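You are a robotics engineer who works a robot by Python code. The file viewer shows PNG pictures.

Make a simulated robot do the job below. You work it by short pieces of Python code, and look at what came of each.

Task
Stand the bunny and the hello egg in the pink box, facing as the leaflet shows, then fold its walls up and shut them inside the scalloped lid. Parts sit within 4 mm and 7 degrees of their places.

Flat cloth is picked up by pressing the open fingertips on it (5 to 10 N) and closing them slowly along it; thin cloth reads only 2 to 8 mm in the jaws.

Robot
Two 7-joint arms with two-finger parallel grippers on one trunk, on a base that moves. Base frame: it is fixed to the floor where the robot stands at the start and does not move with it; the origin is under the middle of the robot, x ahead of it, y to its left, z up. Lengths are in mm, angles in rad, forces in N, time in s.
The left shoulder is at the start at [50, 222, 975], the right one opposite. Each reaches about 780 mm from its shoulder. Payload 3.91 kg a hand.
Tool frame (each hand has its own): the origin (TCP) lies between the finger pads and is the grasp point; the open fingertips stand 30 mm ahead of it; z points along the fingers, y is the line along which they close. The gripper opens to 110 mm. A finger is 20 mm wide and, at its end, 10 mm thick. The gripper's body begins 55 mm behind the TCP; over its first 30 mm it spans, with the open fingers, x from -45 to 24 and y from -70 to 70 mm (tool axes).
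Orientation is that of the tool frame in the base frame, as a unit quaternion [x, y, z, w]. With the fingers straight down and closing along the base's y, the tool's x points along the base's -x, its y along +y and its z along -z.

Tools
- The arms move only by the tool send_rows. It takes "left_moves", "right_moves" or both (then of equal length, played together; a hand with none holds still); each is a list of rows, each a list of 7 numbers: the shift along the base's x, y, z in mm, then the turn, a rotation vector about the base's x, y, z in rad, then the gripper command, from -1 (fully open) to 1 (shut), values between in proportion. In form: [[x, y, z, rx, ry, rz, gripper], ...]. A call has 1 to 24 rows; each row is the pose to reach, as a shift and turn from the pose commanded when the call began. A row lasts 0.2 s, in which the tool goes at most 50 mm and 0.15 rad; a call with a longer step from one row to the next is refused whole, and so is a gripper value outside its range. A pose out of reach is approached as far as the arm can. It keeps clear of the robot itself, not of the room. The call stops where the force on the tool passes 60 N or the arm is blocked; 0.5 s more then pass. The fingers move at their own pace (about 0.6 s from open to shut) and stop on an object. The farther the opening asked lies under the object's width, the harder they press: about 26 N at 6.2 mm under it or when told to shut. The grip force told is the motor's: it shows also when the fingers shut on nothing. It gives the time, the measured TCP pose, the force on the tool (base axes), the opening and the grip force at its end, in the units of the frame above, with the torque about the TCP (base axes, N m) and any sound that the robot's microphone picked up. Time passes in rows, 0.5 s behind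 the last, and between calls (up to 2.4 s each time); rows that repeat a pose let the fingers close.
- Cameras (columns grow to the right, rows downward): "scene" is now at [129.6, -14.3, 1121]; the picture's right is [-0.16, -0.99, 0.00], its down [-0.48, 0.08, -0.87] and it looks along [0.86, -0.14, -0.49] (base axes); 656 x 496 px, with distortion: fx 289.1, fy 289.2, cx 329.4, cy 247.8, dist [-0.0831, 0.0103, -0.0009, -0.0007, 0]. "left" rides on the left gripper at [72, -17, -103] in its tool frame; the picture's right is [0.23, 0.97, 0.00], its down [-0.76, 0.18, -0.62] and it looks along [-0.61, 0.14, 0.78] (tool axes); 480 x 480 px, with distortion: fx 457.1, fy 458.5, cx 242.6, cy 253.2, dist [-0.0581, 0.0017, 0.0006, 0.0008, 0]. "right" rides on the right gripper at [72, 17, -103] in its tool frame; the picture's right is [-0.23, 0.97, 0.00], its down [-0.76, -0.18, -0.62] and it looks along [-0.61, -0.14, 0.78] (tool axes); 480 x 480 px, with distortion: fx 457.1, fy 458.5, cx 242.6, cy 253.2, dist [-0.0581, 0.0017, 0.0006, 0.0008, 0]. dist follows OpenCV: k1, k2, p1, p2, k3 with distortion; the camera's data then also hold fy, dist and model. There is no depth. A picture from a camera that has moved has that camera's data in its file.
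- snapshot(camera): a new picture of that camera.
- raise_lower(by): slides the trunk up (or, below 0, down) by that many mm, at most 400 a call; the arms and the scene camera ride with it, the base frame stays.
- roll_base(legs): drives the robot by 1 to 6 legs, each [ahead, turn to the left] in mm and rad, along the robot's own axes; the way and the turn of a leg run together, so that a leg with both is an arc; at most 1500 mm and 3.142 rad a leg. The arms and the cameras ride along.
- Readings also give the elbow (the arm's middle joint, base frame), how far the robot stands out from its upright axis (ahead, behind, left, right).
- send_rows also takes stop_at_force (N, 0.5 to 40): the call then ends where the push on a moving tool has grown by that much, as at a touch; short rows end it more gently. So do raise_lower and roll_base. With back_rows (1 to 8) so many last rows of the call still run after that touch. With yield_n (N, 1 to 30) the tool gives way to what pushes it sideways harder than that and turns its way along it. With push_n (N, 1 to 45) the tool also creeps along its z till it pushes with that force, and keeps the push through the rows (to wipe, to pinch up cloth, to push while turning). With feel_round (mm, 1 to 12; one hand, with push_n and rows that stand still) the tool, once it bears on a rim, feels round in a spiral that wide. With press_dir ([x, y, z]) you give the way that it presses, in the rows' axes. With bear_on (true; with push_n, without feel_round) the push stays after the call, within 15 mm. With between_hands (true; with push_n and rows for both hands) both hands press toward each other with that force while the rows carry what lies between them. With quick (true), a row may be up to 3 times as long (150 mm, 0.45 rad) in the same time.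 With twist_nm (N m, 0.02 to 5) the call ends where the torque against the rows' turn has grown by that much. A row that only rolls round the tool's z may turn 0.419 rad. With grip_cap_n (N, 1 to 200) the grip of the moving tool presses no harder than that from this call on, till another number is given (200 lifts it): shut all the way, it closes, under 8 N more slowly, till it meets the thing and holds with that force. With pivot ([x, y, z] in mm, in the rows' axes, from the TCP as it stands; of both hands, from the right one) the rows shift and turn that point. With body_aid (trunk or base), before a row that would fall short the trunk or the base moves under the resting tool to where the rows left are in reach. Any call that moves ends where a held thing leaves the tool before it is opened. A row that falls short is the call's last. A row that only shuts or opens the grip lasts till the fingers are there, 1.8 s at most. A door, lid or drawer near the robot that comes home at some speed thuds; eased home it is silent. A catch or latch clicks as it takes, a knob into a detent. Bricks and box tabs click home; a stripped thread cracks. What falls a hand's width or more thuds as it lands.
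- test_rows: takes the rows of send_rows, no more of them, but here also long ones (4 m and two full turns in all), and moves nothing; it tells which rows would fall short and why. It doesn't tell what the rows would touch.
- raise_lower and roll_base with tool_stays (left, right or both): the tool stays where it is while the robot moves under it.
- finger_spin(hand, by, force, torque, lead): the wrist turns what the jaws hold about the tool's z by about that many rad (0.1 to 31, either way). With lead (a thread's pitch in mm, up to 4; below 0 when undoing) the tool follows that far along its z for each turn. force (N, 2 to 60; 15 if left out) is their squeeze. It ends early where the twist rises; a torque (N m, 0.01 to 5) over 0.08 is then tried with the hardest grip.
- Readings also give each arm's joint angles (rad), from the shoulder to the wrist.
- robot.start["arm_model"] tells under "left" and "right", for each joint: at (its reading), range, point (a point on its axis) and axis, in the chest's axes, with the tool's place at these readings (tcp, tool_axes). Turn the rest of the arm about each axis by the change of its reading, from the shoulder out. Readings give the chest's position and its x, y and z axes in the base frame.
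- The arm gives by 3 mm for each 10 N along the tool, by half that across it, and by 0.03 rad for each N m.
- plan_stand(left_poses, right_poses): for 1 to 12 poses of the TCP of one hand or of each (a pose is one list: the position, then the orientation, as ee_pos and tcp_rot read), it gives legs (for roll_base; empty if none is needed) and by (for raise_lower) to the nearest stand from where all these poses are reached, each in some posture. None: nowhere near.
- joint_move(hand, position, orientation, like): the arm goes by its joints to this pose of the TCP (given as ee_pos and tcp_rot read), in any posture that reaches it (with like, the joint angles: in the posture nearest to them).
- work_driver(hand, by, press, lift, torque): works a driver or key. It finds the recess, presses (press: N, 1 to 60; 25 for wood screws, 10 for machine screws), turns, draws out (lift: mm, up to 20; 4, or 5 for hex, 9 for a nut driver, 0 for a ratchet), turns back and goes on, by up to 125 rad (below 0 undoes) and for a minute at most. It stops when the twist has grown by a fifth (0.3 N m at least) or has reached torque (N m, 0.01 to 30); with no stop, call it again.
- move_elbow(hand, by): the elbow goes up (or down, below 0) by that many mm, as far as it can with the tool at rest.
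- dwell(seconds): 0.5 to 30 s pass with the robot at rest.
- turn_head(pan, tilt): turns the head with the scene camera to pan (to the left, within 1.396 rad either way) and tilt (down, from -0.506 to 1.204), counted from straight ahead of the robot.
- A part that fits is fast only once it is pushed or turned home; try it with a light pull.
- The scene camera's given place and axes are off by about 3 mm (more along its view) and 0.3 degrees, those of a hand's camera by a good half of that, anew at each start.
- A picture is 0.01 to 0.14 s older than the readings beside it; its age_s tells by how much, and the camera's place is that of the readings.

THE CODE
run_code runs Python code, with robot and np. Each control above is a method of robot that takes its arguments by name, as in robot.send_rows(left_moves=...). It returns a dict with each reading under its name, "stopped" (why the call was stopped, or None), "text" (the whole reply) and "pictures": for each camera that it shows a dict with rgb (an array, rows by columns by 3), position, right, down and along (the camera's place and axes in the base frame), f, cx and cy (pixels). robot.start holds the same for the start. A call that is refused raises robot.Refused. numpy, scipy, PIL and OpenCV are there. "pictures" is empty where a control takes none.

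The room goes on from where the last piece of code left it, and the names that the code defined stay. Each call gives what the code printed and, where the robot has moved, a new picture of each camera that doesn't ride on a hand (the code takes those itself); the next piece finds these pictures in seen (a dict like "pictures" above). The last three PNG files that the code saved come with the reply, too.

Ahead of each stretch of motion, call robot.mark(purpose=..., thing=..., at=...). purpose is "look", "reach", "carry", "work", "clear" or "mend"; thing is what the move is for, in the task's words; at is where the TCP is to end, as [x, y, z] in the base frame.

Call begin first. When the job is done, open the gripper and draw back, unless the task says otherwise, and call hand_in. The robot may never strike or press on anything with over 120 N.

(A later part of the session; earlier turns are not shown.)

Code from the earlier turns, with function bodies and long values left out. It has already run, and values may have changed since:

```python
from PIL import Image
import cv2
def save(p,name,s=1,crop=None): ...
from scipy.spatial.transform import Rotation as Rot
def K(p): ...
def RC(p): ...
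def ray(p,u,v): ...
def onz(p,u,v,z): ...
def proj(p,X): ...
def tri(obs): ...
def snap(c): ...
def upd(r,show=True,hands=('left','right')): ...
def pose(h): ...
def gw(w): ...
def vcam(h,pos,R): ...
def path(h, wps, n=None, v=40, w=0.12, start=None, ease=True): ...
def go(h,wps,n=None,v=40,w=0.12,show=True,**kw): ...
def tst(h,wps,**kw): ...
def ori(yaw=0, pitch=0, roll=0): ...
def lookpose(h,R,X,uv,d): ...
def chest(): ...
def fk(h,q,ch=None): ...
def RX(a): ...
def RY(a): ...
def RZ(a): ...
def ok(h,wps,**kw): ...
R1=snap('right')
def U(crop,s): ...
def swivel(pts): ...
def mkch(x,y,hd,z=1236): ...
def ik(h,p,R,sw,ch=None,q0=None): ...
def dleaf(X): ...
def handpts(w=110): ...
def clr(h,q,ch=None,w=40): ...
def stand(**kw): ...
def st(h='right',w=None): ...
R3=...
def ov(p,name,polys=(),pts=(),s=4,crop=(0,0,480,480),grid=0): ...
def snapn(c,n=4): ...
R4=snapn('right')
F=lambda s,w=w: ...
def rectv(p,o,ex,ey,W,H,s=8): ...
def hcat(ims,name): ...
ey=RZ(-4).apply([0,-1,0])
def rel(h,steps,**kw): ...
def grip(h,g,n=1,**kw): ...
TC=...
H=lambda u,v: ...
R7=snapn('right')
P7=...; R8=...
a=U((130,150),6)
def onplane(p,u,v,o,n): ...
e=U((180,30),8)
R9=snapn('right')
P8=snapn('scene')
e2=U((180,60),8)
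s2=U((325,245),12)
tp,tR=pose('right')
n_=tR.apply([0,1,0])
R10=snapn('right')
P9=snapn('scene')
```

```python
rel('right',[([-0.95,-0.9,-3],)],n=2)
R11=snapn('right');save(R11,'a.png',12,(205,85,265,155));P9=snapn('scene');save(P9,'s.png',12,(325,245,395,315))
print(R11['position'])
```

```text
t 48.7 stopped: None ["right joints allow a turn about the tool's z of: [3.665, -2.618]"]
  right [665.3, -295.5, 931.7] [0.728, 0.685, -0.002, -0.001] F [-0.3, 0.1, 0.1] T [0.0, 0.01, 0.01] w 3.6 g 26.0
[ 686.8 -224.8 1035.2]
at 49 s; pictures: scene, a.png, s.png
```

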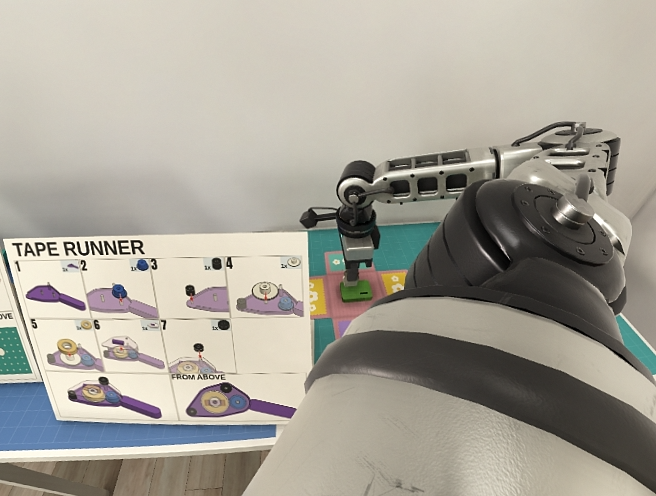

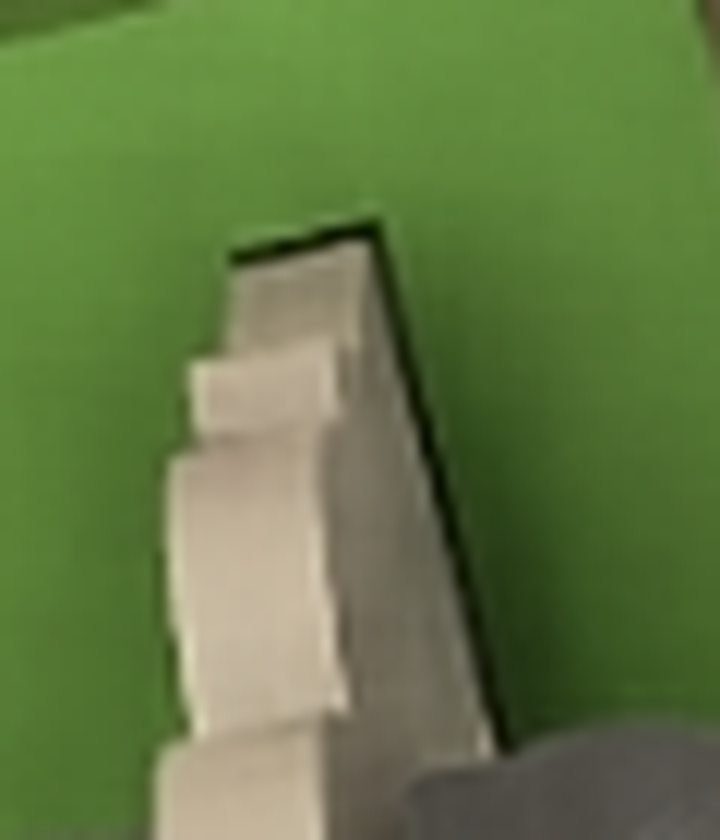

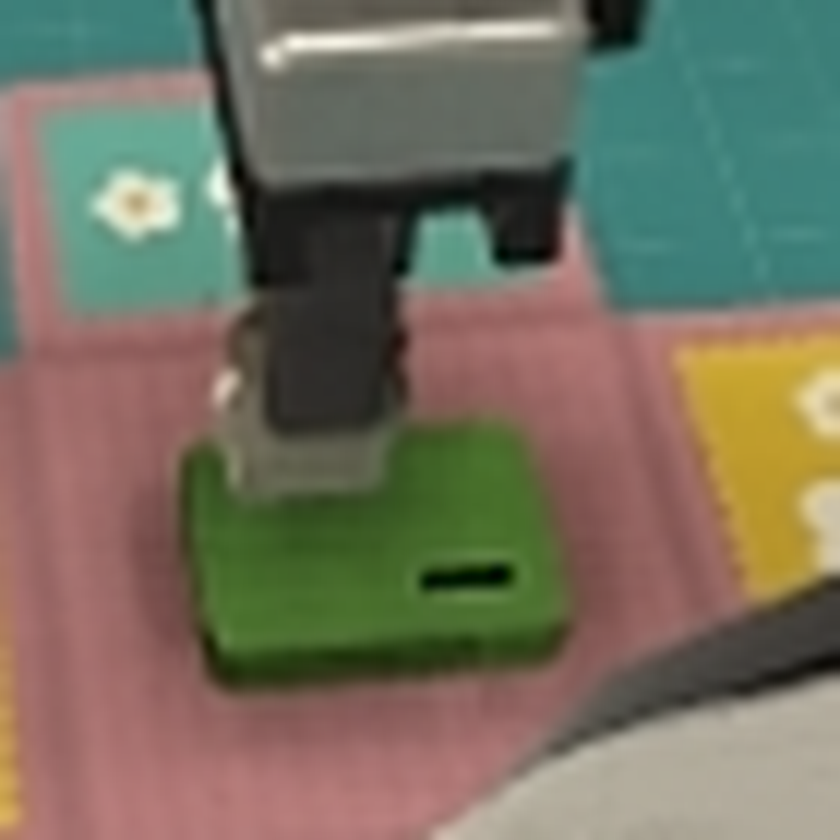

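```python
rel('right',[([0.25,0.15,-1],),([0.25,0.15,-16],)],n=10,stop_at_force=5)
R12=snapn('right');save(R12,'a.png',12,(205,85,265,155));P9=snapn('scene');save(P9,'s.png',12,(325,245,395,315))
print(R12['position'])
```

```text
t 51.1 stopped: stopped in row 10 (right hand): the force on the tool changed by as much as was asked; the commanded pose now lies on the row's line, as far along as the tool got ["right joints allow a turn about the tool's z of: [3.316, -2.618]", "stopped in row 10 (right hand): the force on the tool changed by as much as was asked; the commanded pose now lies on the row's line, as far along as the tool got"]
  right [664.9, -297.7, 920.2] [0.728, 0.685, -0.001, 0.0] F [0.6, 0.5, 0.6] T [-0.05, 0.04, 0.0] w 3.6 g 25.6
[ 686.8 -227.  1022.7]
at 51 s; pictures: scene, a.png, s.png
```

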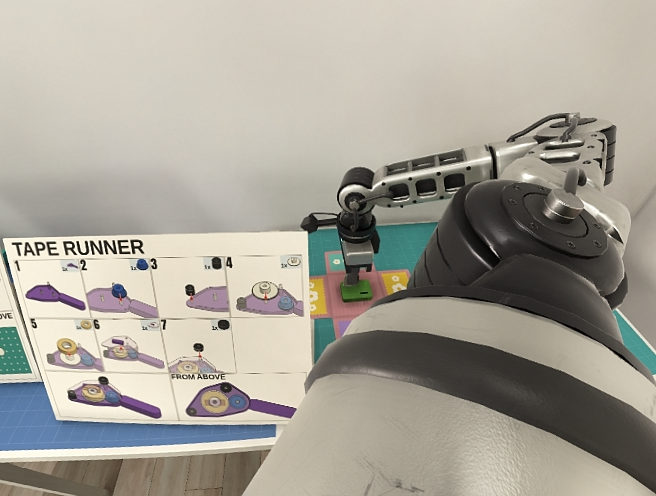

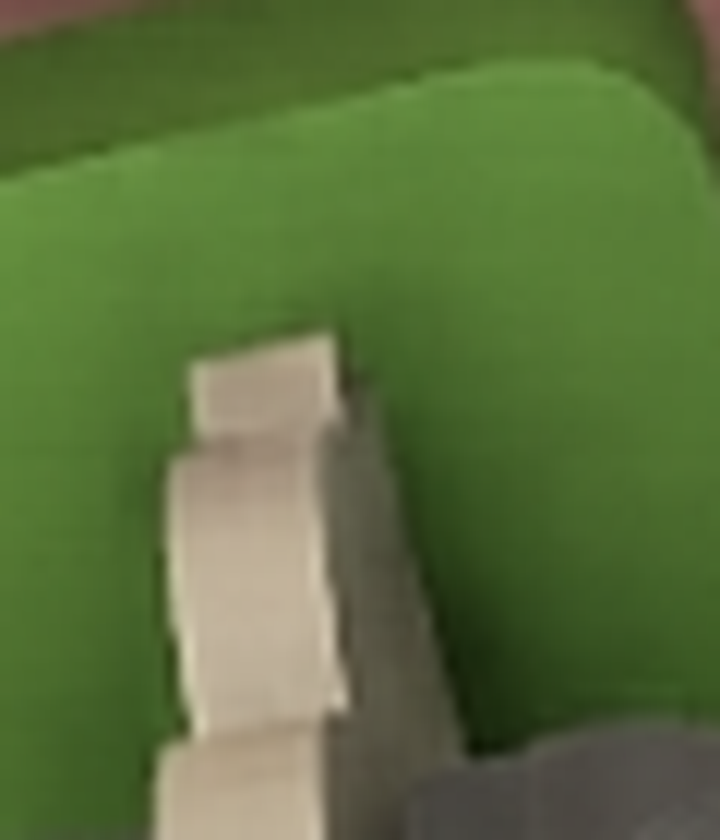

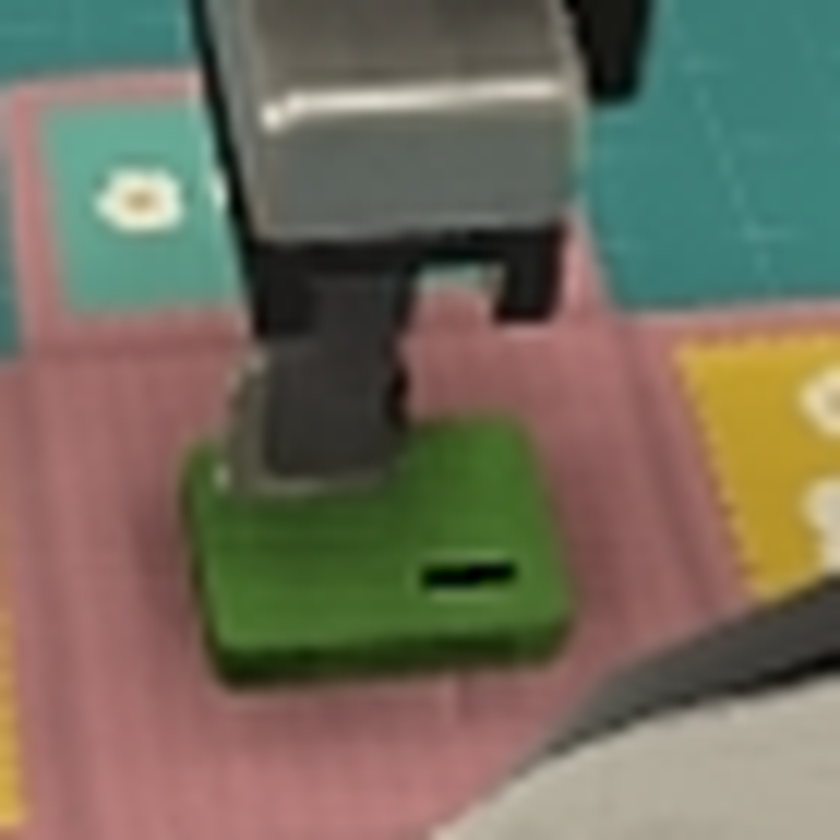

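```python
robot.mark(purpose='clear',thing='bunny',at=[667,-290,1000])
grip('right',gw(30))
rel('right',[([0,0,55],None,gw(60)),([3,8,82],None,gw(75))],v=30)
R13=snapn('right');save(R13,'r.png',2);P10=snapn('scene')
hcat([Image.fromarray(x['rgb']).crop((305,225,405,325)).resize((800,800),Image.LANCZOS) for x in(P7,P10)],'s.png')
def shift(A,B,box):
    f=lambda p:cv2.cvtColor(np.asarray(p['rgb']).astype(np.uint8),cv2.COLOR_RGB2GRAY).astype(np.float32)
    x0,y0,x1,y1=box;M=np.array([[1,0,x0],[0,1,y0]],np.float32)
    _,M=cv2.findTransformECC(f(A)[y0:y1,x0:x1].copy(),f(B),M,cv2.MOTION_TRANSLATION,(3,100,1e-6),None,3);return (M[:,2]-[x0,y0]).round(2)
print('flower',shift(P7,P10,(326,252,343,272)),'leaflet',shift(P7,P10,(240,260,300,310)),'yellow',shift(P7,P10,(313,278,330,316)))
```

```text
t 51.7 stopped: None ["right joints allow a turn about the tool's z of: [3.316, -2.618]"]
  right [664.4, -296.1, 918.0] [0.728, 0.685, -0.002, -0.001] F [-0.7, 0.0, 0.8] T [0.02, 0.02, 0.01] w 29.7 g 0.1
t 53.0 stopped: None ["right joints allow a turn about the tool's z of: [3.316, -2.618]"]
  right [668.2, -289.4, 999.7] [0.729, 0.685, 0.002, -0.001] F [-0.4, 0.2, 0.3] T [-0.02, -0.02, 0.0] w 74.4 g 0.0
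flower [ 0.19 -0.26] leaflet [-0.07 -0.47] yellow [ 0.3  -0.07]
at 53 s; pictures: scene, r.png, s.png
```

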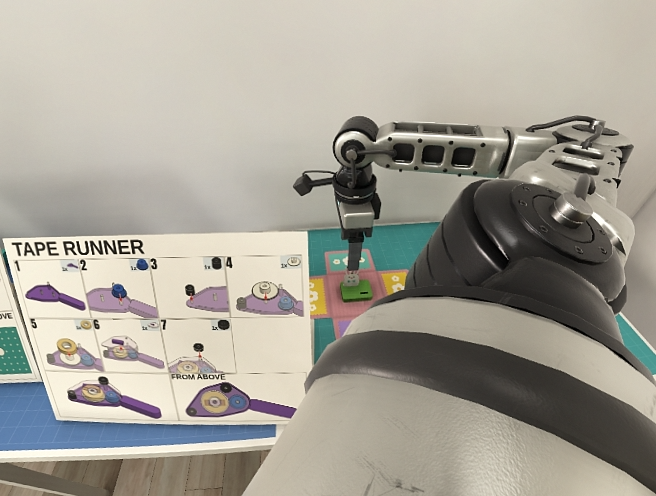

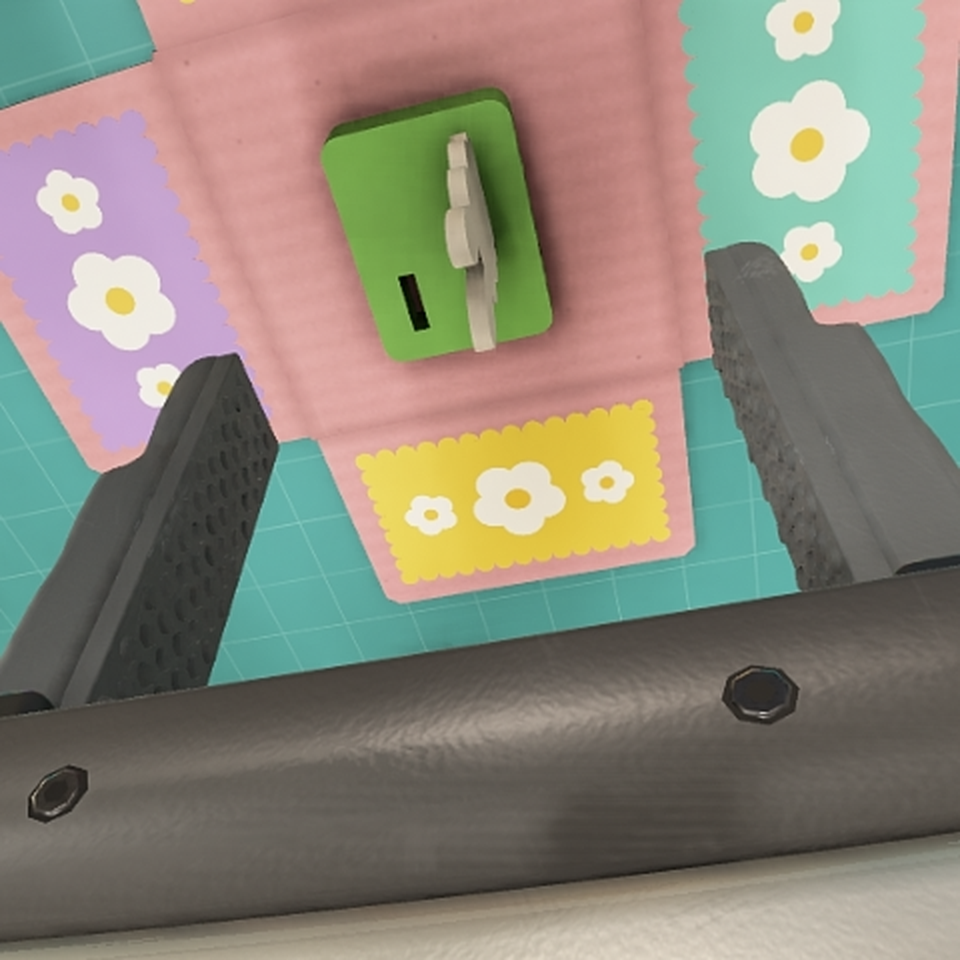

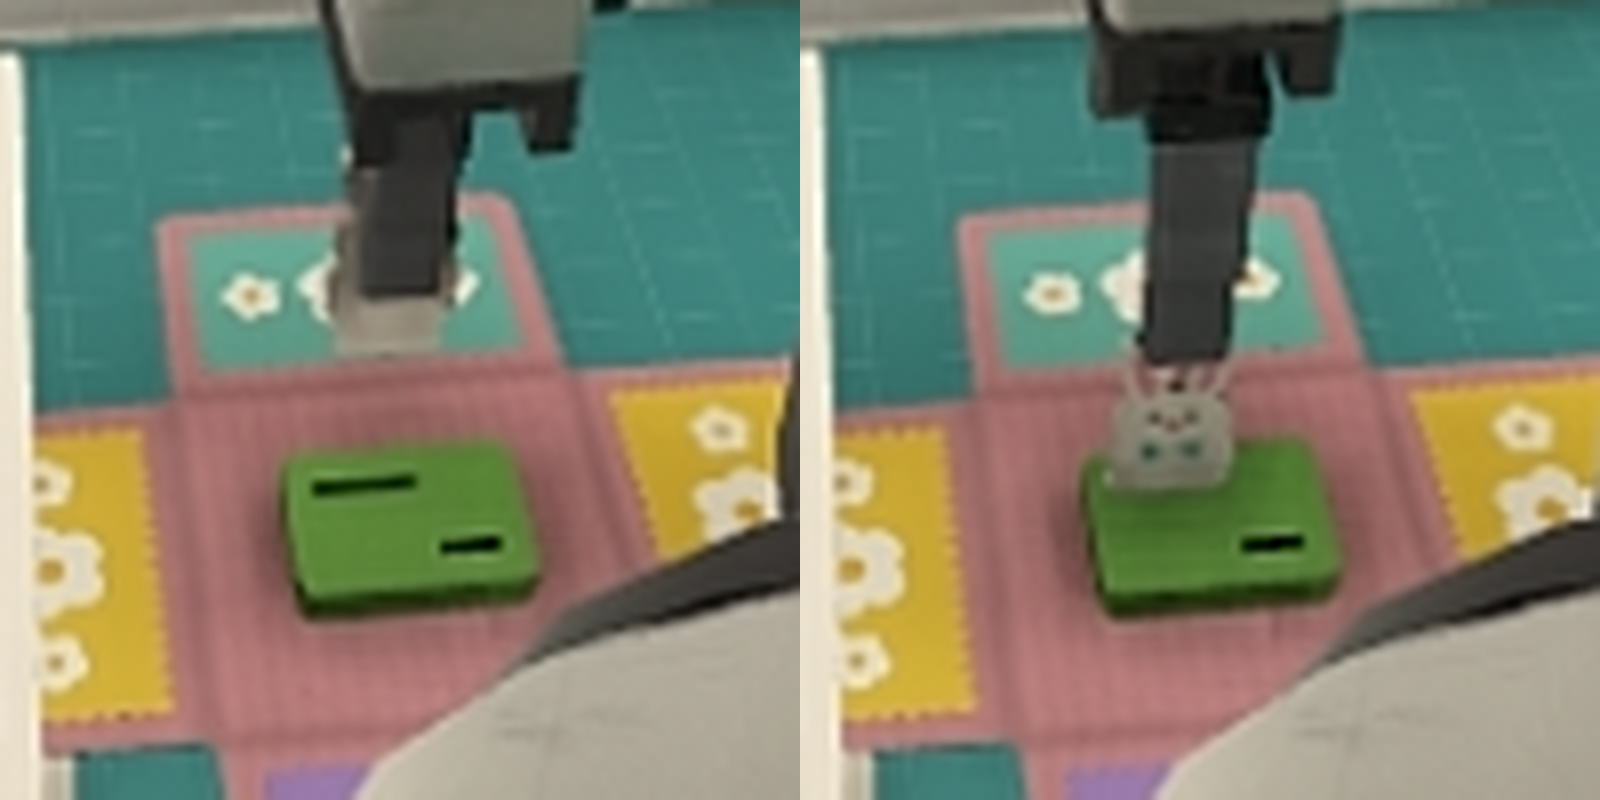

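```python
def hclr(h,wps,w=60,**kw):
    p0,Ra=pose(h);out=[]
    for r_ in path(h,wps,**kw):
        R=Rot.from_rotvec(r_[3:6])*Ra;p=p0+r_[:3]
        out.append(round(min(dleaf(p+R.apply(handpts(w))),dleaf(p+R.apply([[0,0,-135],[0,0,-160],[0,0,-190]]))-45)))
    return out
hcat([rectv(R3,[675,36,890],ey,[0,0,1],60,70),rectv(R4,[675,36,890],ey,[0,0,1],60,70),rectv(R7,[675,36,890],ey,[0,0,1],60,70)],'a.png')
wp=[([685,-150,978],None,gw(50)),([688,-20,962],),([680,37,957],None,gw(44))]
print(hclr('right',wp))
if ok('right',wp) and min(hclr('right',wp))>20:
    robot.mark(purpose='reach',thing='hello egg',at=[674,36,915])
    go('right',wp,v=35);st()
    R14=snapn('right');save(R14,'r.png',2);print(R14['position'])
```

```text
[52, 44, 46, 48, 48, 47, 46, 44, 37, 34]
t 55.6 stopped: None ["right joints allow a turn about the tool's z of: [2.967, -2.967]"]
  right [680.6, 39.3, 960.4] [0.73, 0.684, 0.0, -0.003] F [0.1, 0.4, -0.1] T [0.02, 0.04, 0.02] w 43.9 g 0.2
  q [1.621, 0.721, -1.934, 1.417, -1.477, 1.248, 0.049] elbow [655.0, -236.8, 1241.2] {'upper': 70, 'fore': 47, 'wrist': 40, 'hand': 32, 'sw': -74} chest z 1235.2
[ 702.1  110.4 1064.9]
at 56 s; pictures: scene, a.png, r.png
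```

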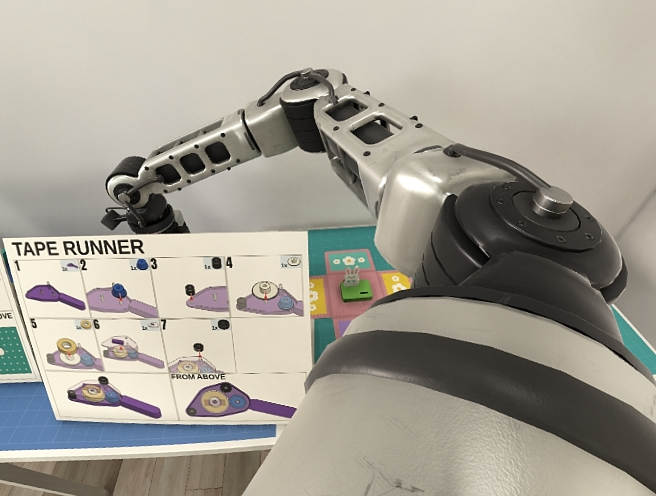

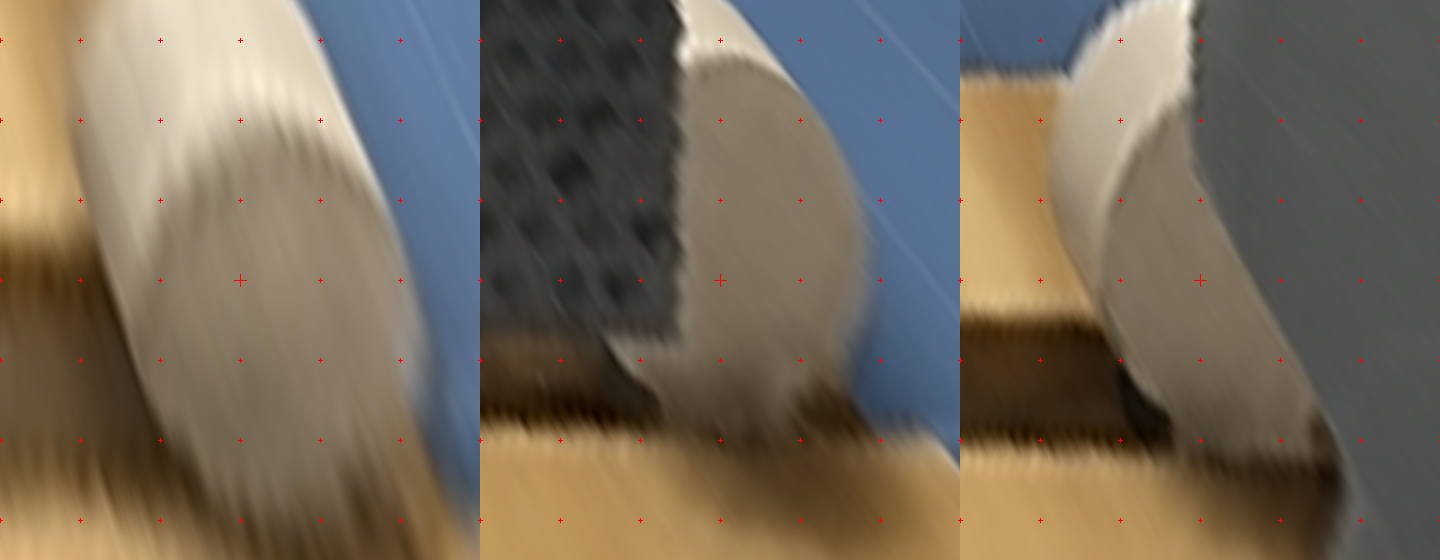

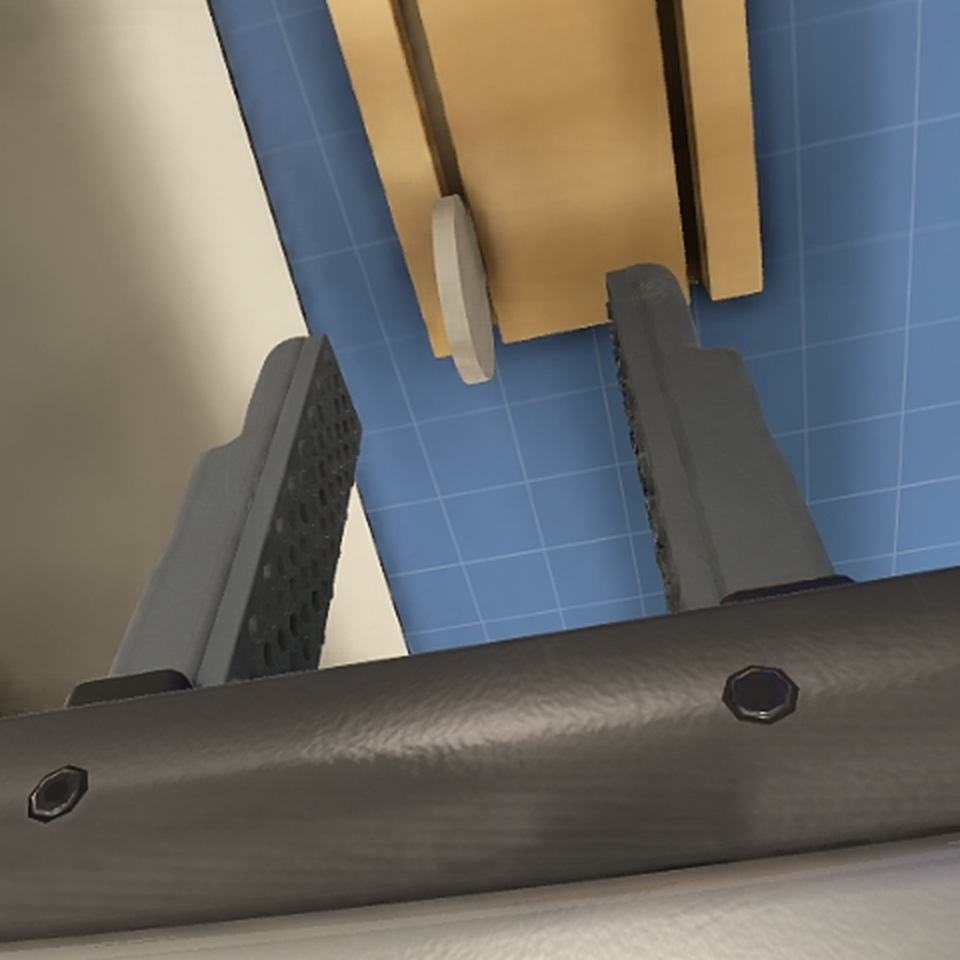

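```python
def eggx(uvn,uvf,zc,A=16.5,B=22):
    xs=[]
    for uv,sg in((uvn,-1),(uvf,1)):
        o,d=ray(TC,*H(*uv));m=d[0]/d[2];x=o[0]+m*(zc-o[2]);xs.append(x+sg*np.sqrt(A*A+B*B*m*m))
    return np.round(xs,1)
xs=eggx((450,196),(478,382),67);print(xs)
gr=[onz(TC,*H(*uv),90).round(1) for uv in[(392,0),(418,0),(503,344)]];print(gr)
print([onz(TC,*H(*uv),z).round(1) for uv,z in[((442,198),75),((460,194),75)]])
dy=(gr[0][1]+gr[1][1])/2*0.3+0.7*(gr[2][1]-2.8);dx=xs.mean();print(dx,dy)
tp,tR=pose('right');d=tR.apply([dx,dy,0]);d[2]=0;print(d)
if np.abs(d).max()<9:
    rel('right',[(d+[0,0,-15],),(d+[0,0,-43],None,gw(24))],v=15);st()
    R15=snapn('right');save(R15,'r.png',2);print(R15['position'])
```

```text
[-3.6 -5.2]
[array([46.1, -6.2, 90. ]), array([44.9, -1.4, 90. ]), array([-30.5,  -1.6,  90. ])]
[array([11.7, -4.7, 75. ]), array([11.7, -1.1, 75. ])]
-4.4 -4.22
[-4.497 -4.116  0.   ]
t 56.8 stopped: None ["right joints allow a turn about the tool's z of: [2.967, -2.967]"]
  right [674.6, 35.3, 916.5] [0.728, 0.685, 0.0, -0.003] F [-0.6, 0.6, 0.8] T [-0.03, -0.02, 0.0] w 23.8 g 0.0
  q [1.536, 0.705, -1.953, 1.396, -1.52, 1.166, 0.059] elbow [654.3, -231.9, 1218.9] {'upper': 56, 'fore': 40, 'wrist': 37, 'hand': 50, 'sw': -73} chest z 1235.2
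[ 697.   105.3 1020.1]
at 57 s; pictures: scene, r.png
```

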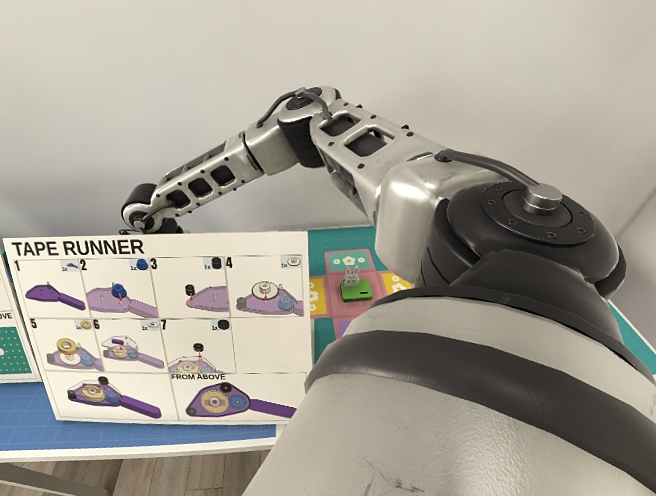

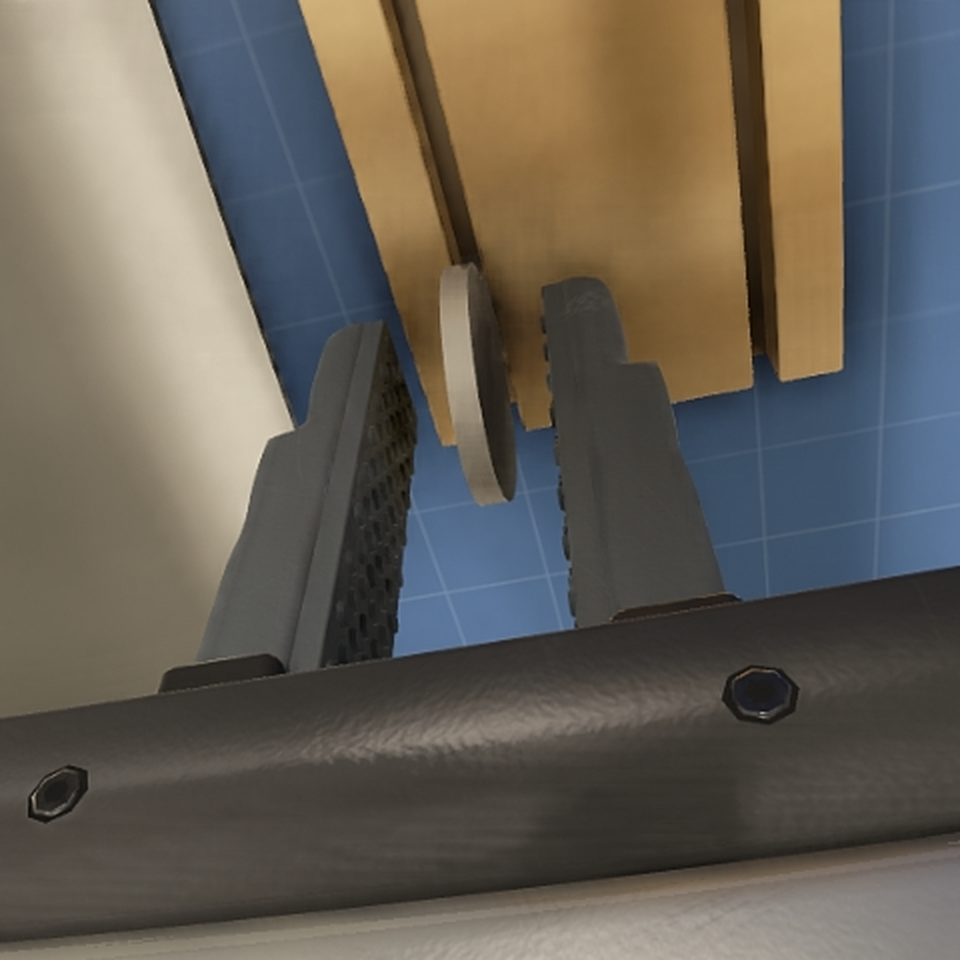

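```python
xs=eggx((458,264),(497,503),23.5);gr=[onz(TC,*H(*uv),46).round(1) for uv in[(378,0),(412,0),(526,432)]];print(xs,gr,[onz(TC,*H(*uv),z).round(1) for uv,z in[((446,267),30),((473,262),30)]])
if abs(gr[2][1]-2.8)<1.3:
    grip('right',1.0)
    R16=snapn('right')
    robot.mark(purpose='carry',thing='hello egg',at=[639,-322,916])
    p,R=pose('right')
    wp=[(p+[0,0,22],),(p+[8,-25,40],),([675,-160,975],),([636,-255,975],),([636,-320,962],)]
    print(hclr('right',wp,v=25))
    if ok('right',wp,v=25):
        go('right',wp,v=25);st()
        R17=snapn('right');save(R17,'r.png',2);print(R17['position']);P11=snapn('scene');save(P11,'s.png',12,(330,245,400,315))
```

```text
[ 0.2 -1.9] [array([52.5, -2.6, 46. ]), array([51.3,  2.3, 46. ]), array([-27. ,   3.2,  46. ])] [array([16.4, -1.1, 30. ]), array([16.2,  3.2, 30. ])]
t 57.3 stopped: None ["right joints allow a turn about the tool's z of: [2.967, -2.967]"]
  right [674.9, 35.3, 916.4] [0.728, 0.685, 0.0, -0.003] F [0.9, 0.0, -0.8] T [0.04, -0.02, 0.03] w 3.5 g 25.9
[36, 40, 40, 41, 41, 42, 42, 43, 43, 41, 36, 31, 25, 30, 43, 48, 52]
t 61.1 stopped: None ["right joints allow a turn about the tool's z of: [3.665, -2.618]"]
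  right [636.4, -322.6, 961.9] [0.728, 0.685, 0.0, -0.003] F [-0.3, 0.3, -0.1] T [0.02, 0.0, 0.04] w 3.4 g 25.6
  q [1.696, 2.068, -1.984, 2.265, -1.808, 1.377, -0.393] elbow [494.0, -567.7, 1210.4] {'upper': 187, 'fore': 101, 'wrist': 95, 'hand': 53, 'sw': -85} chest z 1235.7
[ 659.  -253.4 1066.4]
at 61 s; pictures: scene, r.png, s.png
```

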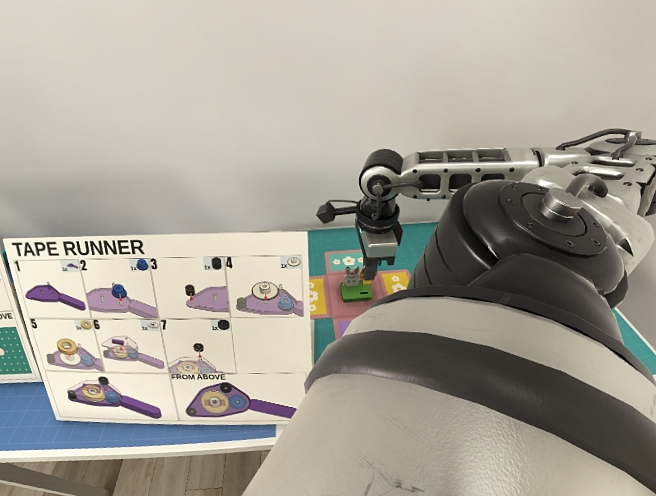

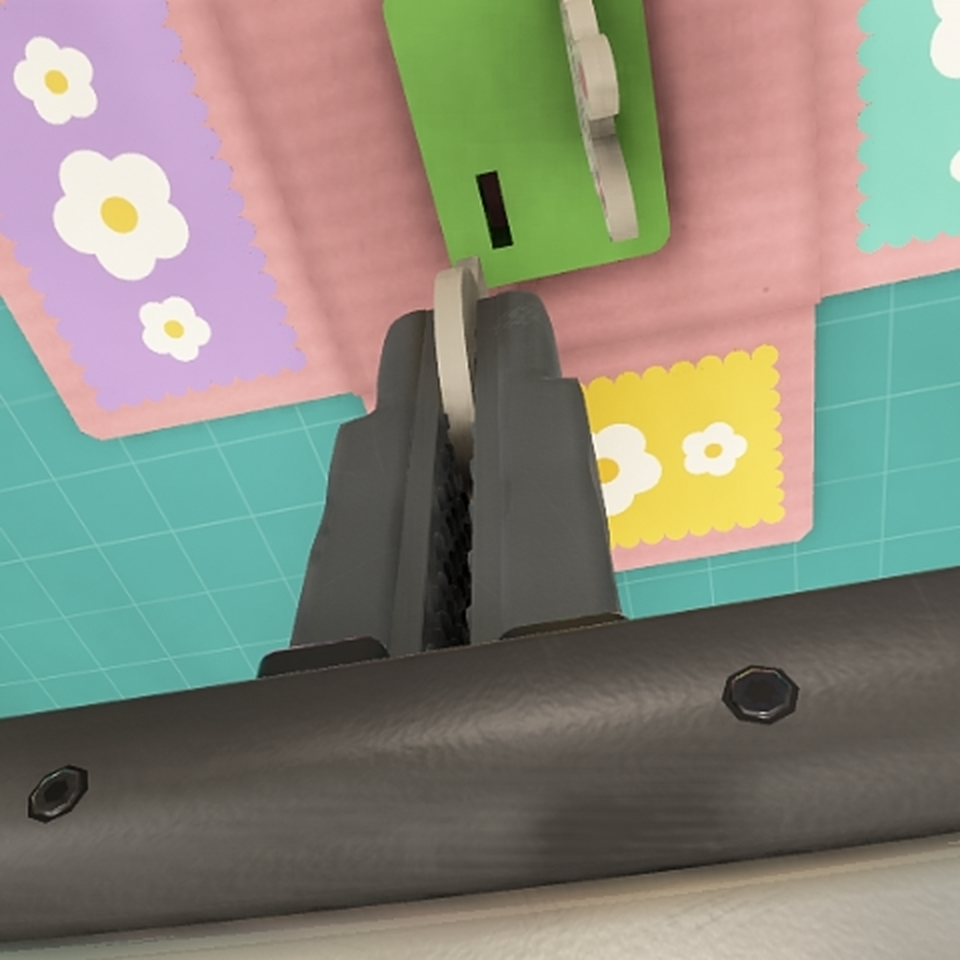

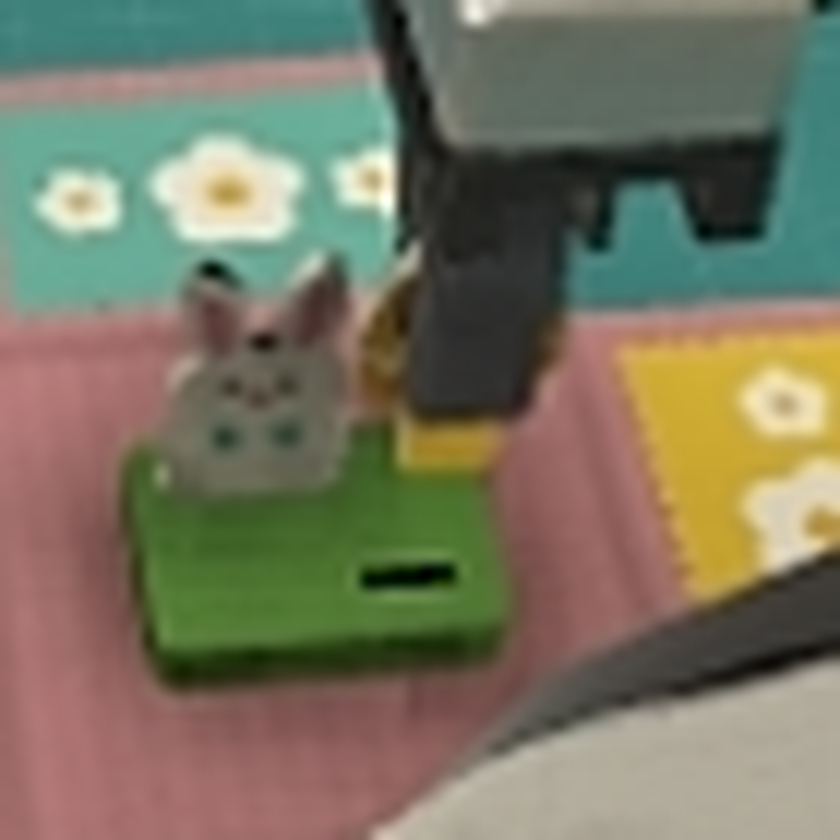

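```python
sl=np.array([onz(TC,*H(*uv),91.5) for uv in[(475,175),(496,171),(514,244),(493,249)]]);print(sl,sl.mean(0))
print('tab',onz(TC,*H(480,258),55))
tp,tR=pose('right');d=tR.apply([sl[:,0].mean()+0.6,sl[:,1].mean()+0.25,0]);d[2]=0;print(d)
rel('right',[(d+[0,0,-15],),(d+[0,0,-31],)],v=12)
R18=snapn('right');save(R18,'a.png',12,(205,100,265,170));P9=snapn('scene');save(P9,'s.png',12,(330,245,400,315));print(R18['position'])
```

```text
[[ 9.36   1.219 91.5  ]
 [ 9.173  5.749 91.5  ]
 [-7.551  6.066 91.5  ]
 [-7.629  1.26  91.5  ]] [ 0.838  3.573 91.5  ]
tab [ 6.175  1.767 55.   ]
[3.904 1.203 0.   ]
t 62.3 stopped: None ["right joints allow a turn about the tool's z of: [3.665, -2.618]"]
  right [642.5, -320.2, 930.9] [0.729, 0.684, 0.0, -0.003] F [0.1, -0.6, -0.1] T [-0.01, -0.01, 0.0] w 3.4 g 25.9
[ 663.9 -251.7 1034.6]
at 62 s; pictures: scene, a.png, s.png
```

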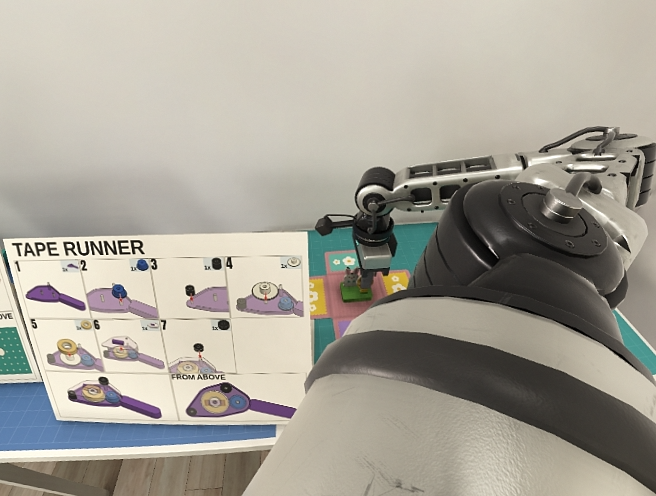

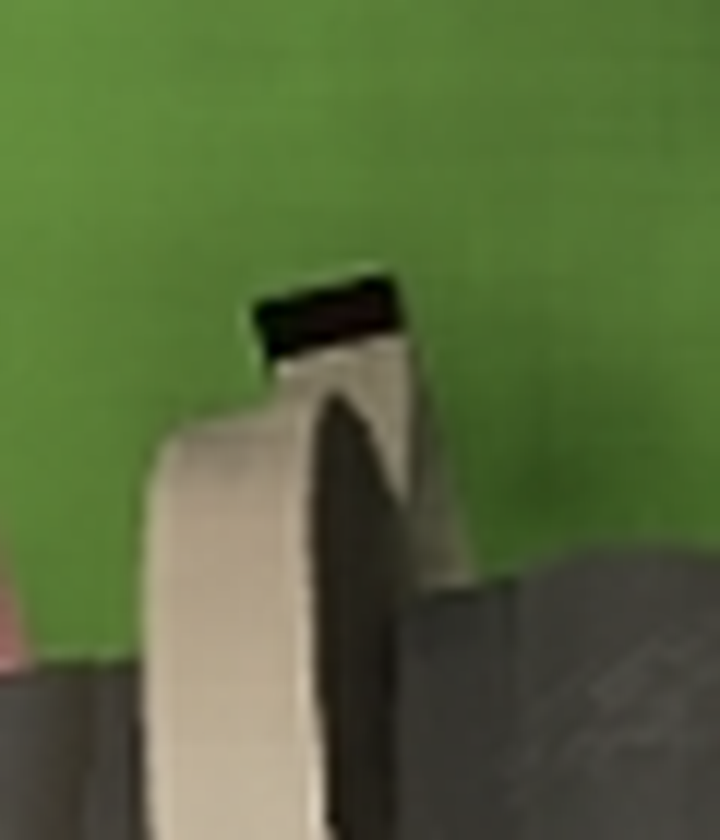

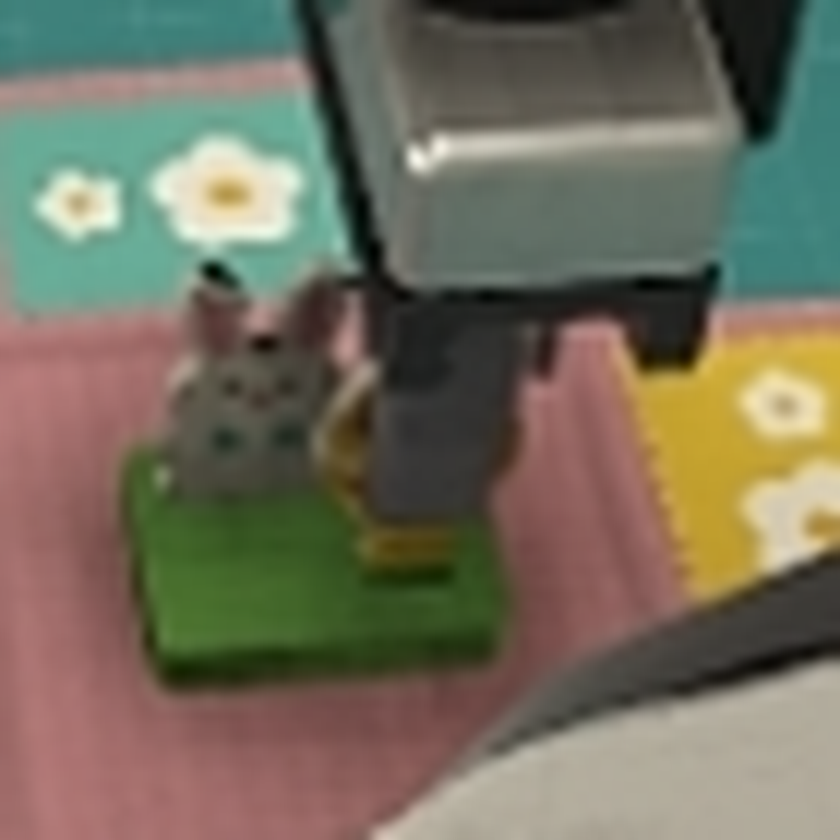

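```python
e3=U((205,100),12)
tb=np.array([onz(TC,*e3(*uv),55) for uv in[(276,362),(408,332)]]);sl=np.array([onz(TC,*e3(*uv),59.7) for uv in[(249,300),(392,269)]]);print(tb,sl)
dd=(sl-tb).mean(0);d=pose('right')[1].apply([dd[0]-0.3,dd[1],0]);d[2]=0;print(d)
rel('right',[(d+[0,0,-3.5],)],n=2)
R19=snapn('right');save(R19,'a.png',12,(205,100,265,170));P9=snapn('scene');save(P9,'s.png',12,(330,245,400,315));print(R19['position'])
```

```text
[[ 6.739 -2.604 55.   ]
 [ 6.757  1.531 55.   ]] [[ 6.969 -3.541 59.7  ]
 [ 6.933  1.027 59.7  ]]
[-0.725 -0.05   0.   ]
t 63.2 stopped: None ["right joints allow a turn about the tool's z of: [3.665, -2.618]"]
  right [639.3, -320.5, 926.5] [0.729, 0.685, 0.0, -0.003] F [0.4, 0.5, -0.4] T [-0.02, 0.0, 0.0] w 3.4 g 25.7
[ 662.7 -249.5 1028.6]
at 63 s; pictures: scene, a.png, s.png
```

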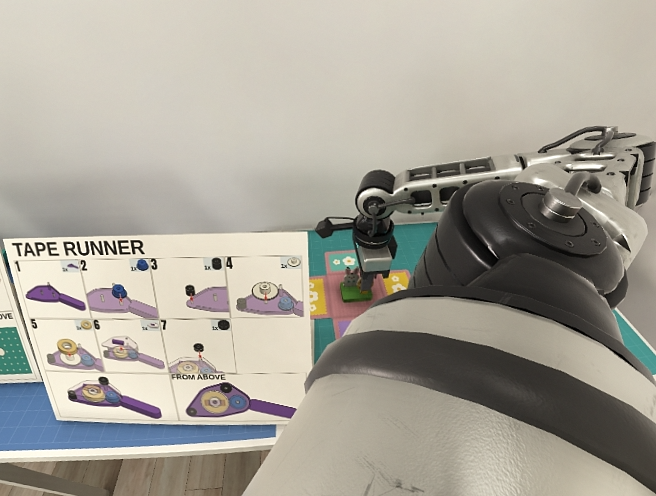

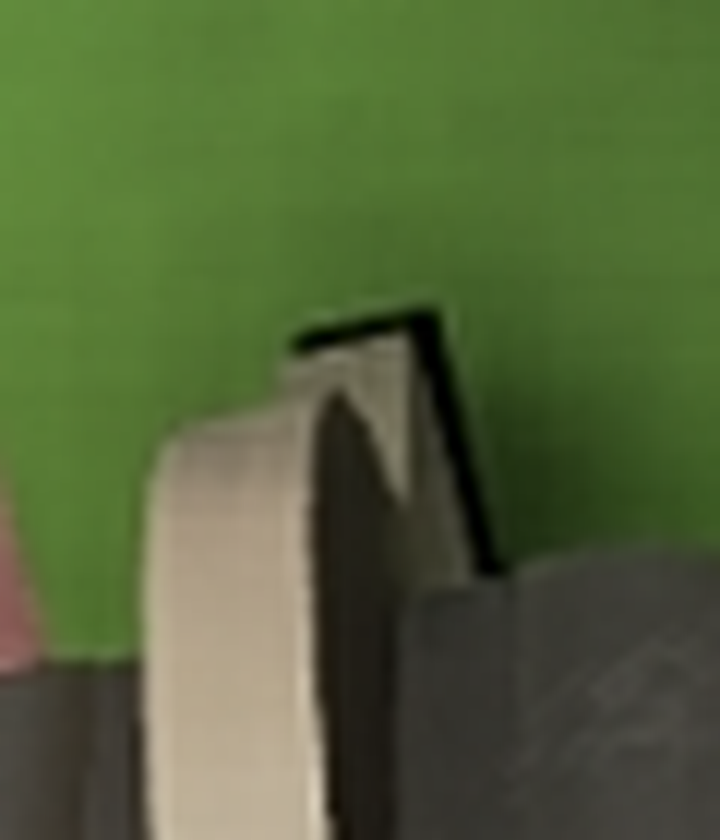

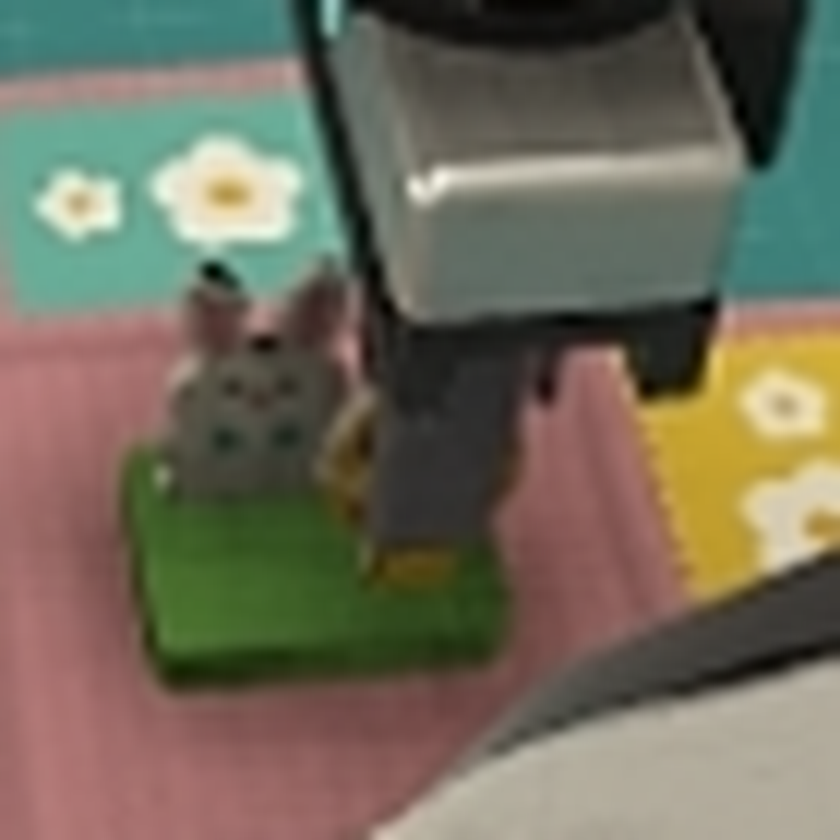

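```python
rows=[[0.6,0.25,0,0,0,0,1]]+[[0.6,0.25,-z,0,0,0,1] for z in(1,2.5,4.5,6.5,8.5,10.5,12,13.5,15,16.5)]
upd(robot.send_rows(right_moves=rows,stop_at_force=5),True,('right',))
R20=snapn('right');save(R20,'a.png',12,(205,100,265,170));P9=snapn('scene');save(P9,'s.png',12,(330,245,400,315));print(R20['position'])
```

```text
t 66.0 stopped: stopped in row 11 (right hand): the force on the tool changed by as much as was asked; the commanded pose now lies on the row's line, as far along as the tool got ["right joints allow a turn about the tool's z of: [3.665, -2.618]", "stopped in row 11 (right hand): the force on the tool changed by as much as was asked; the commanded pose now lies on the row's line, as far along as the tool got"]
  right [640.1, -320.1, 914.0] [0.729, 0.685, 0.0, -0.003] F [1.0, -0.1, 1.2] T [0.03, -0.01, 0.02] w 3.4 g 25.6
[ 661.  -249.2 1017.9]
at 66 s; pictures: scene, a.png, s.png
```

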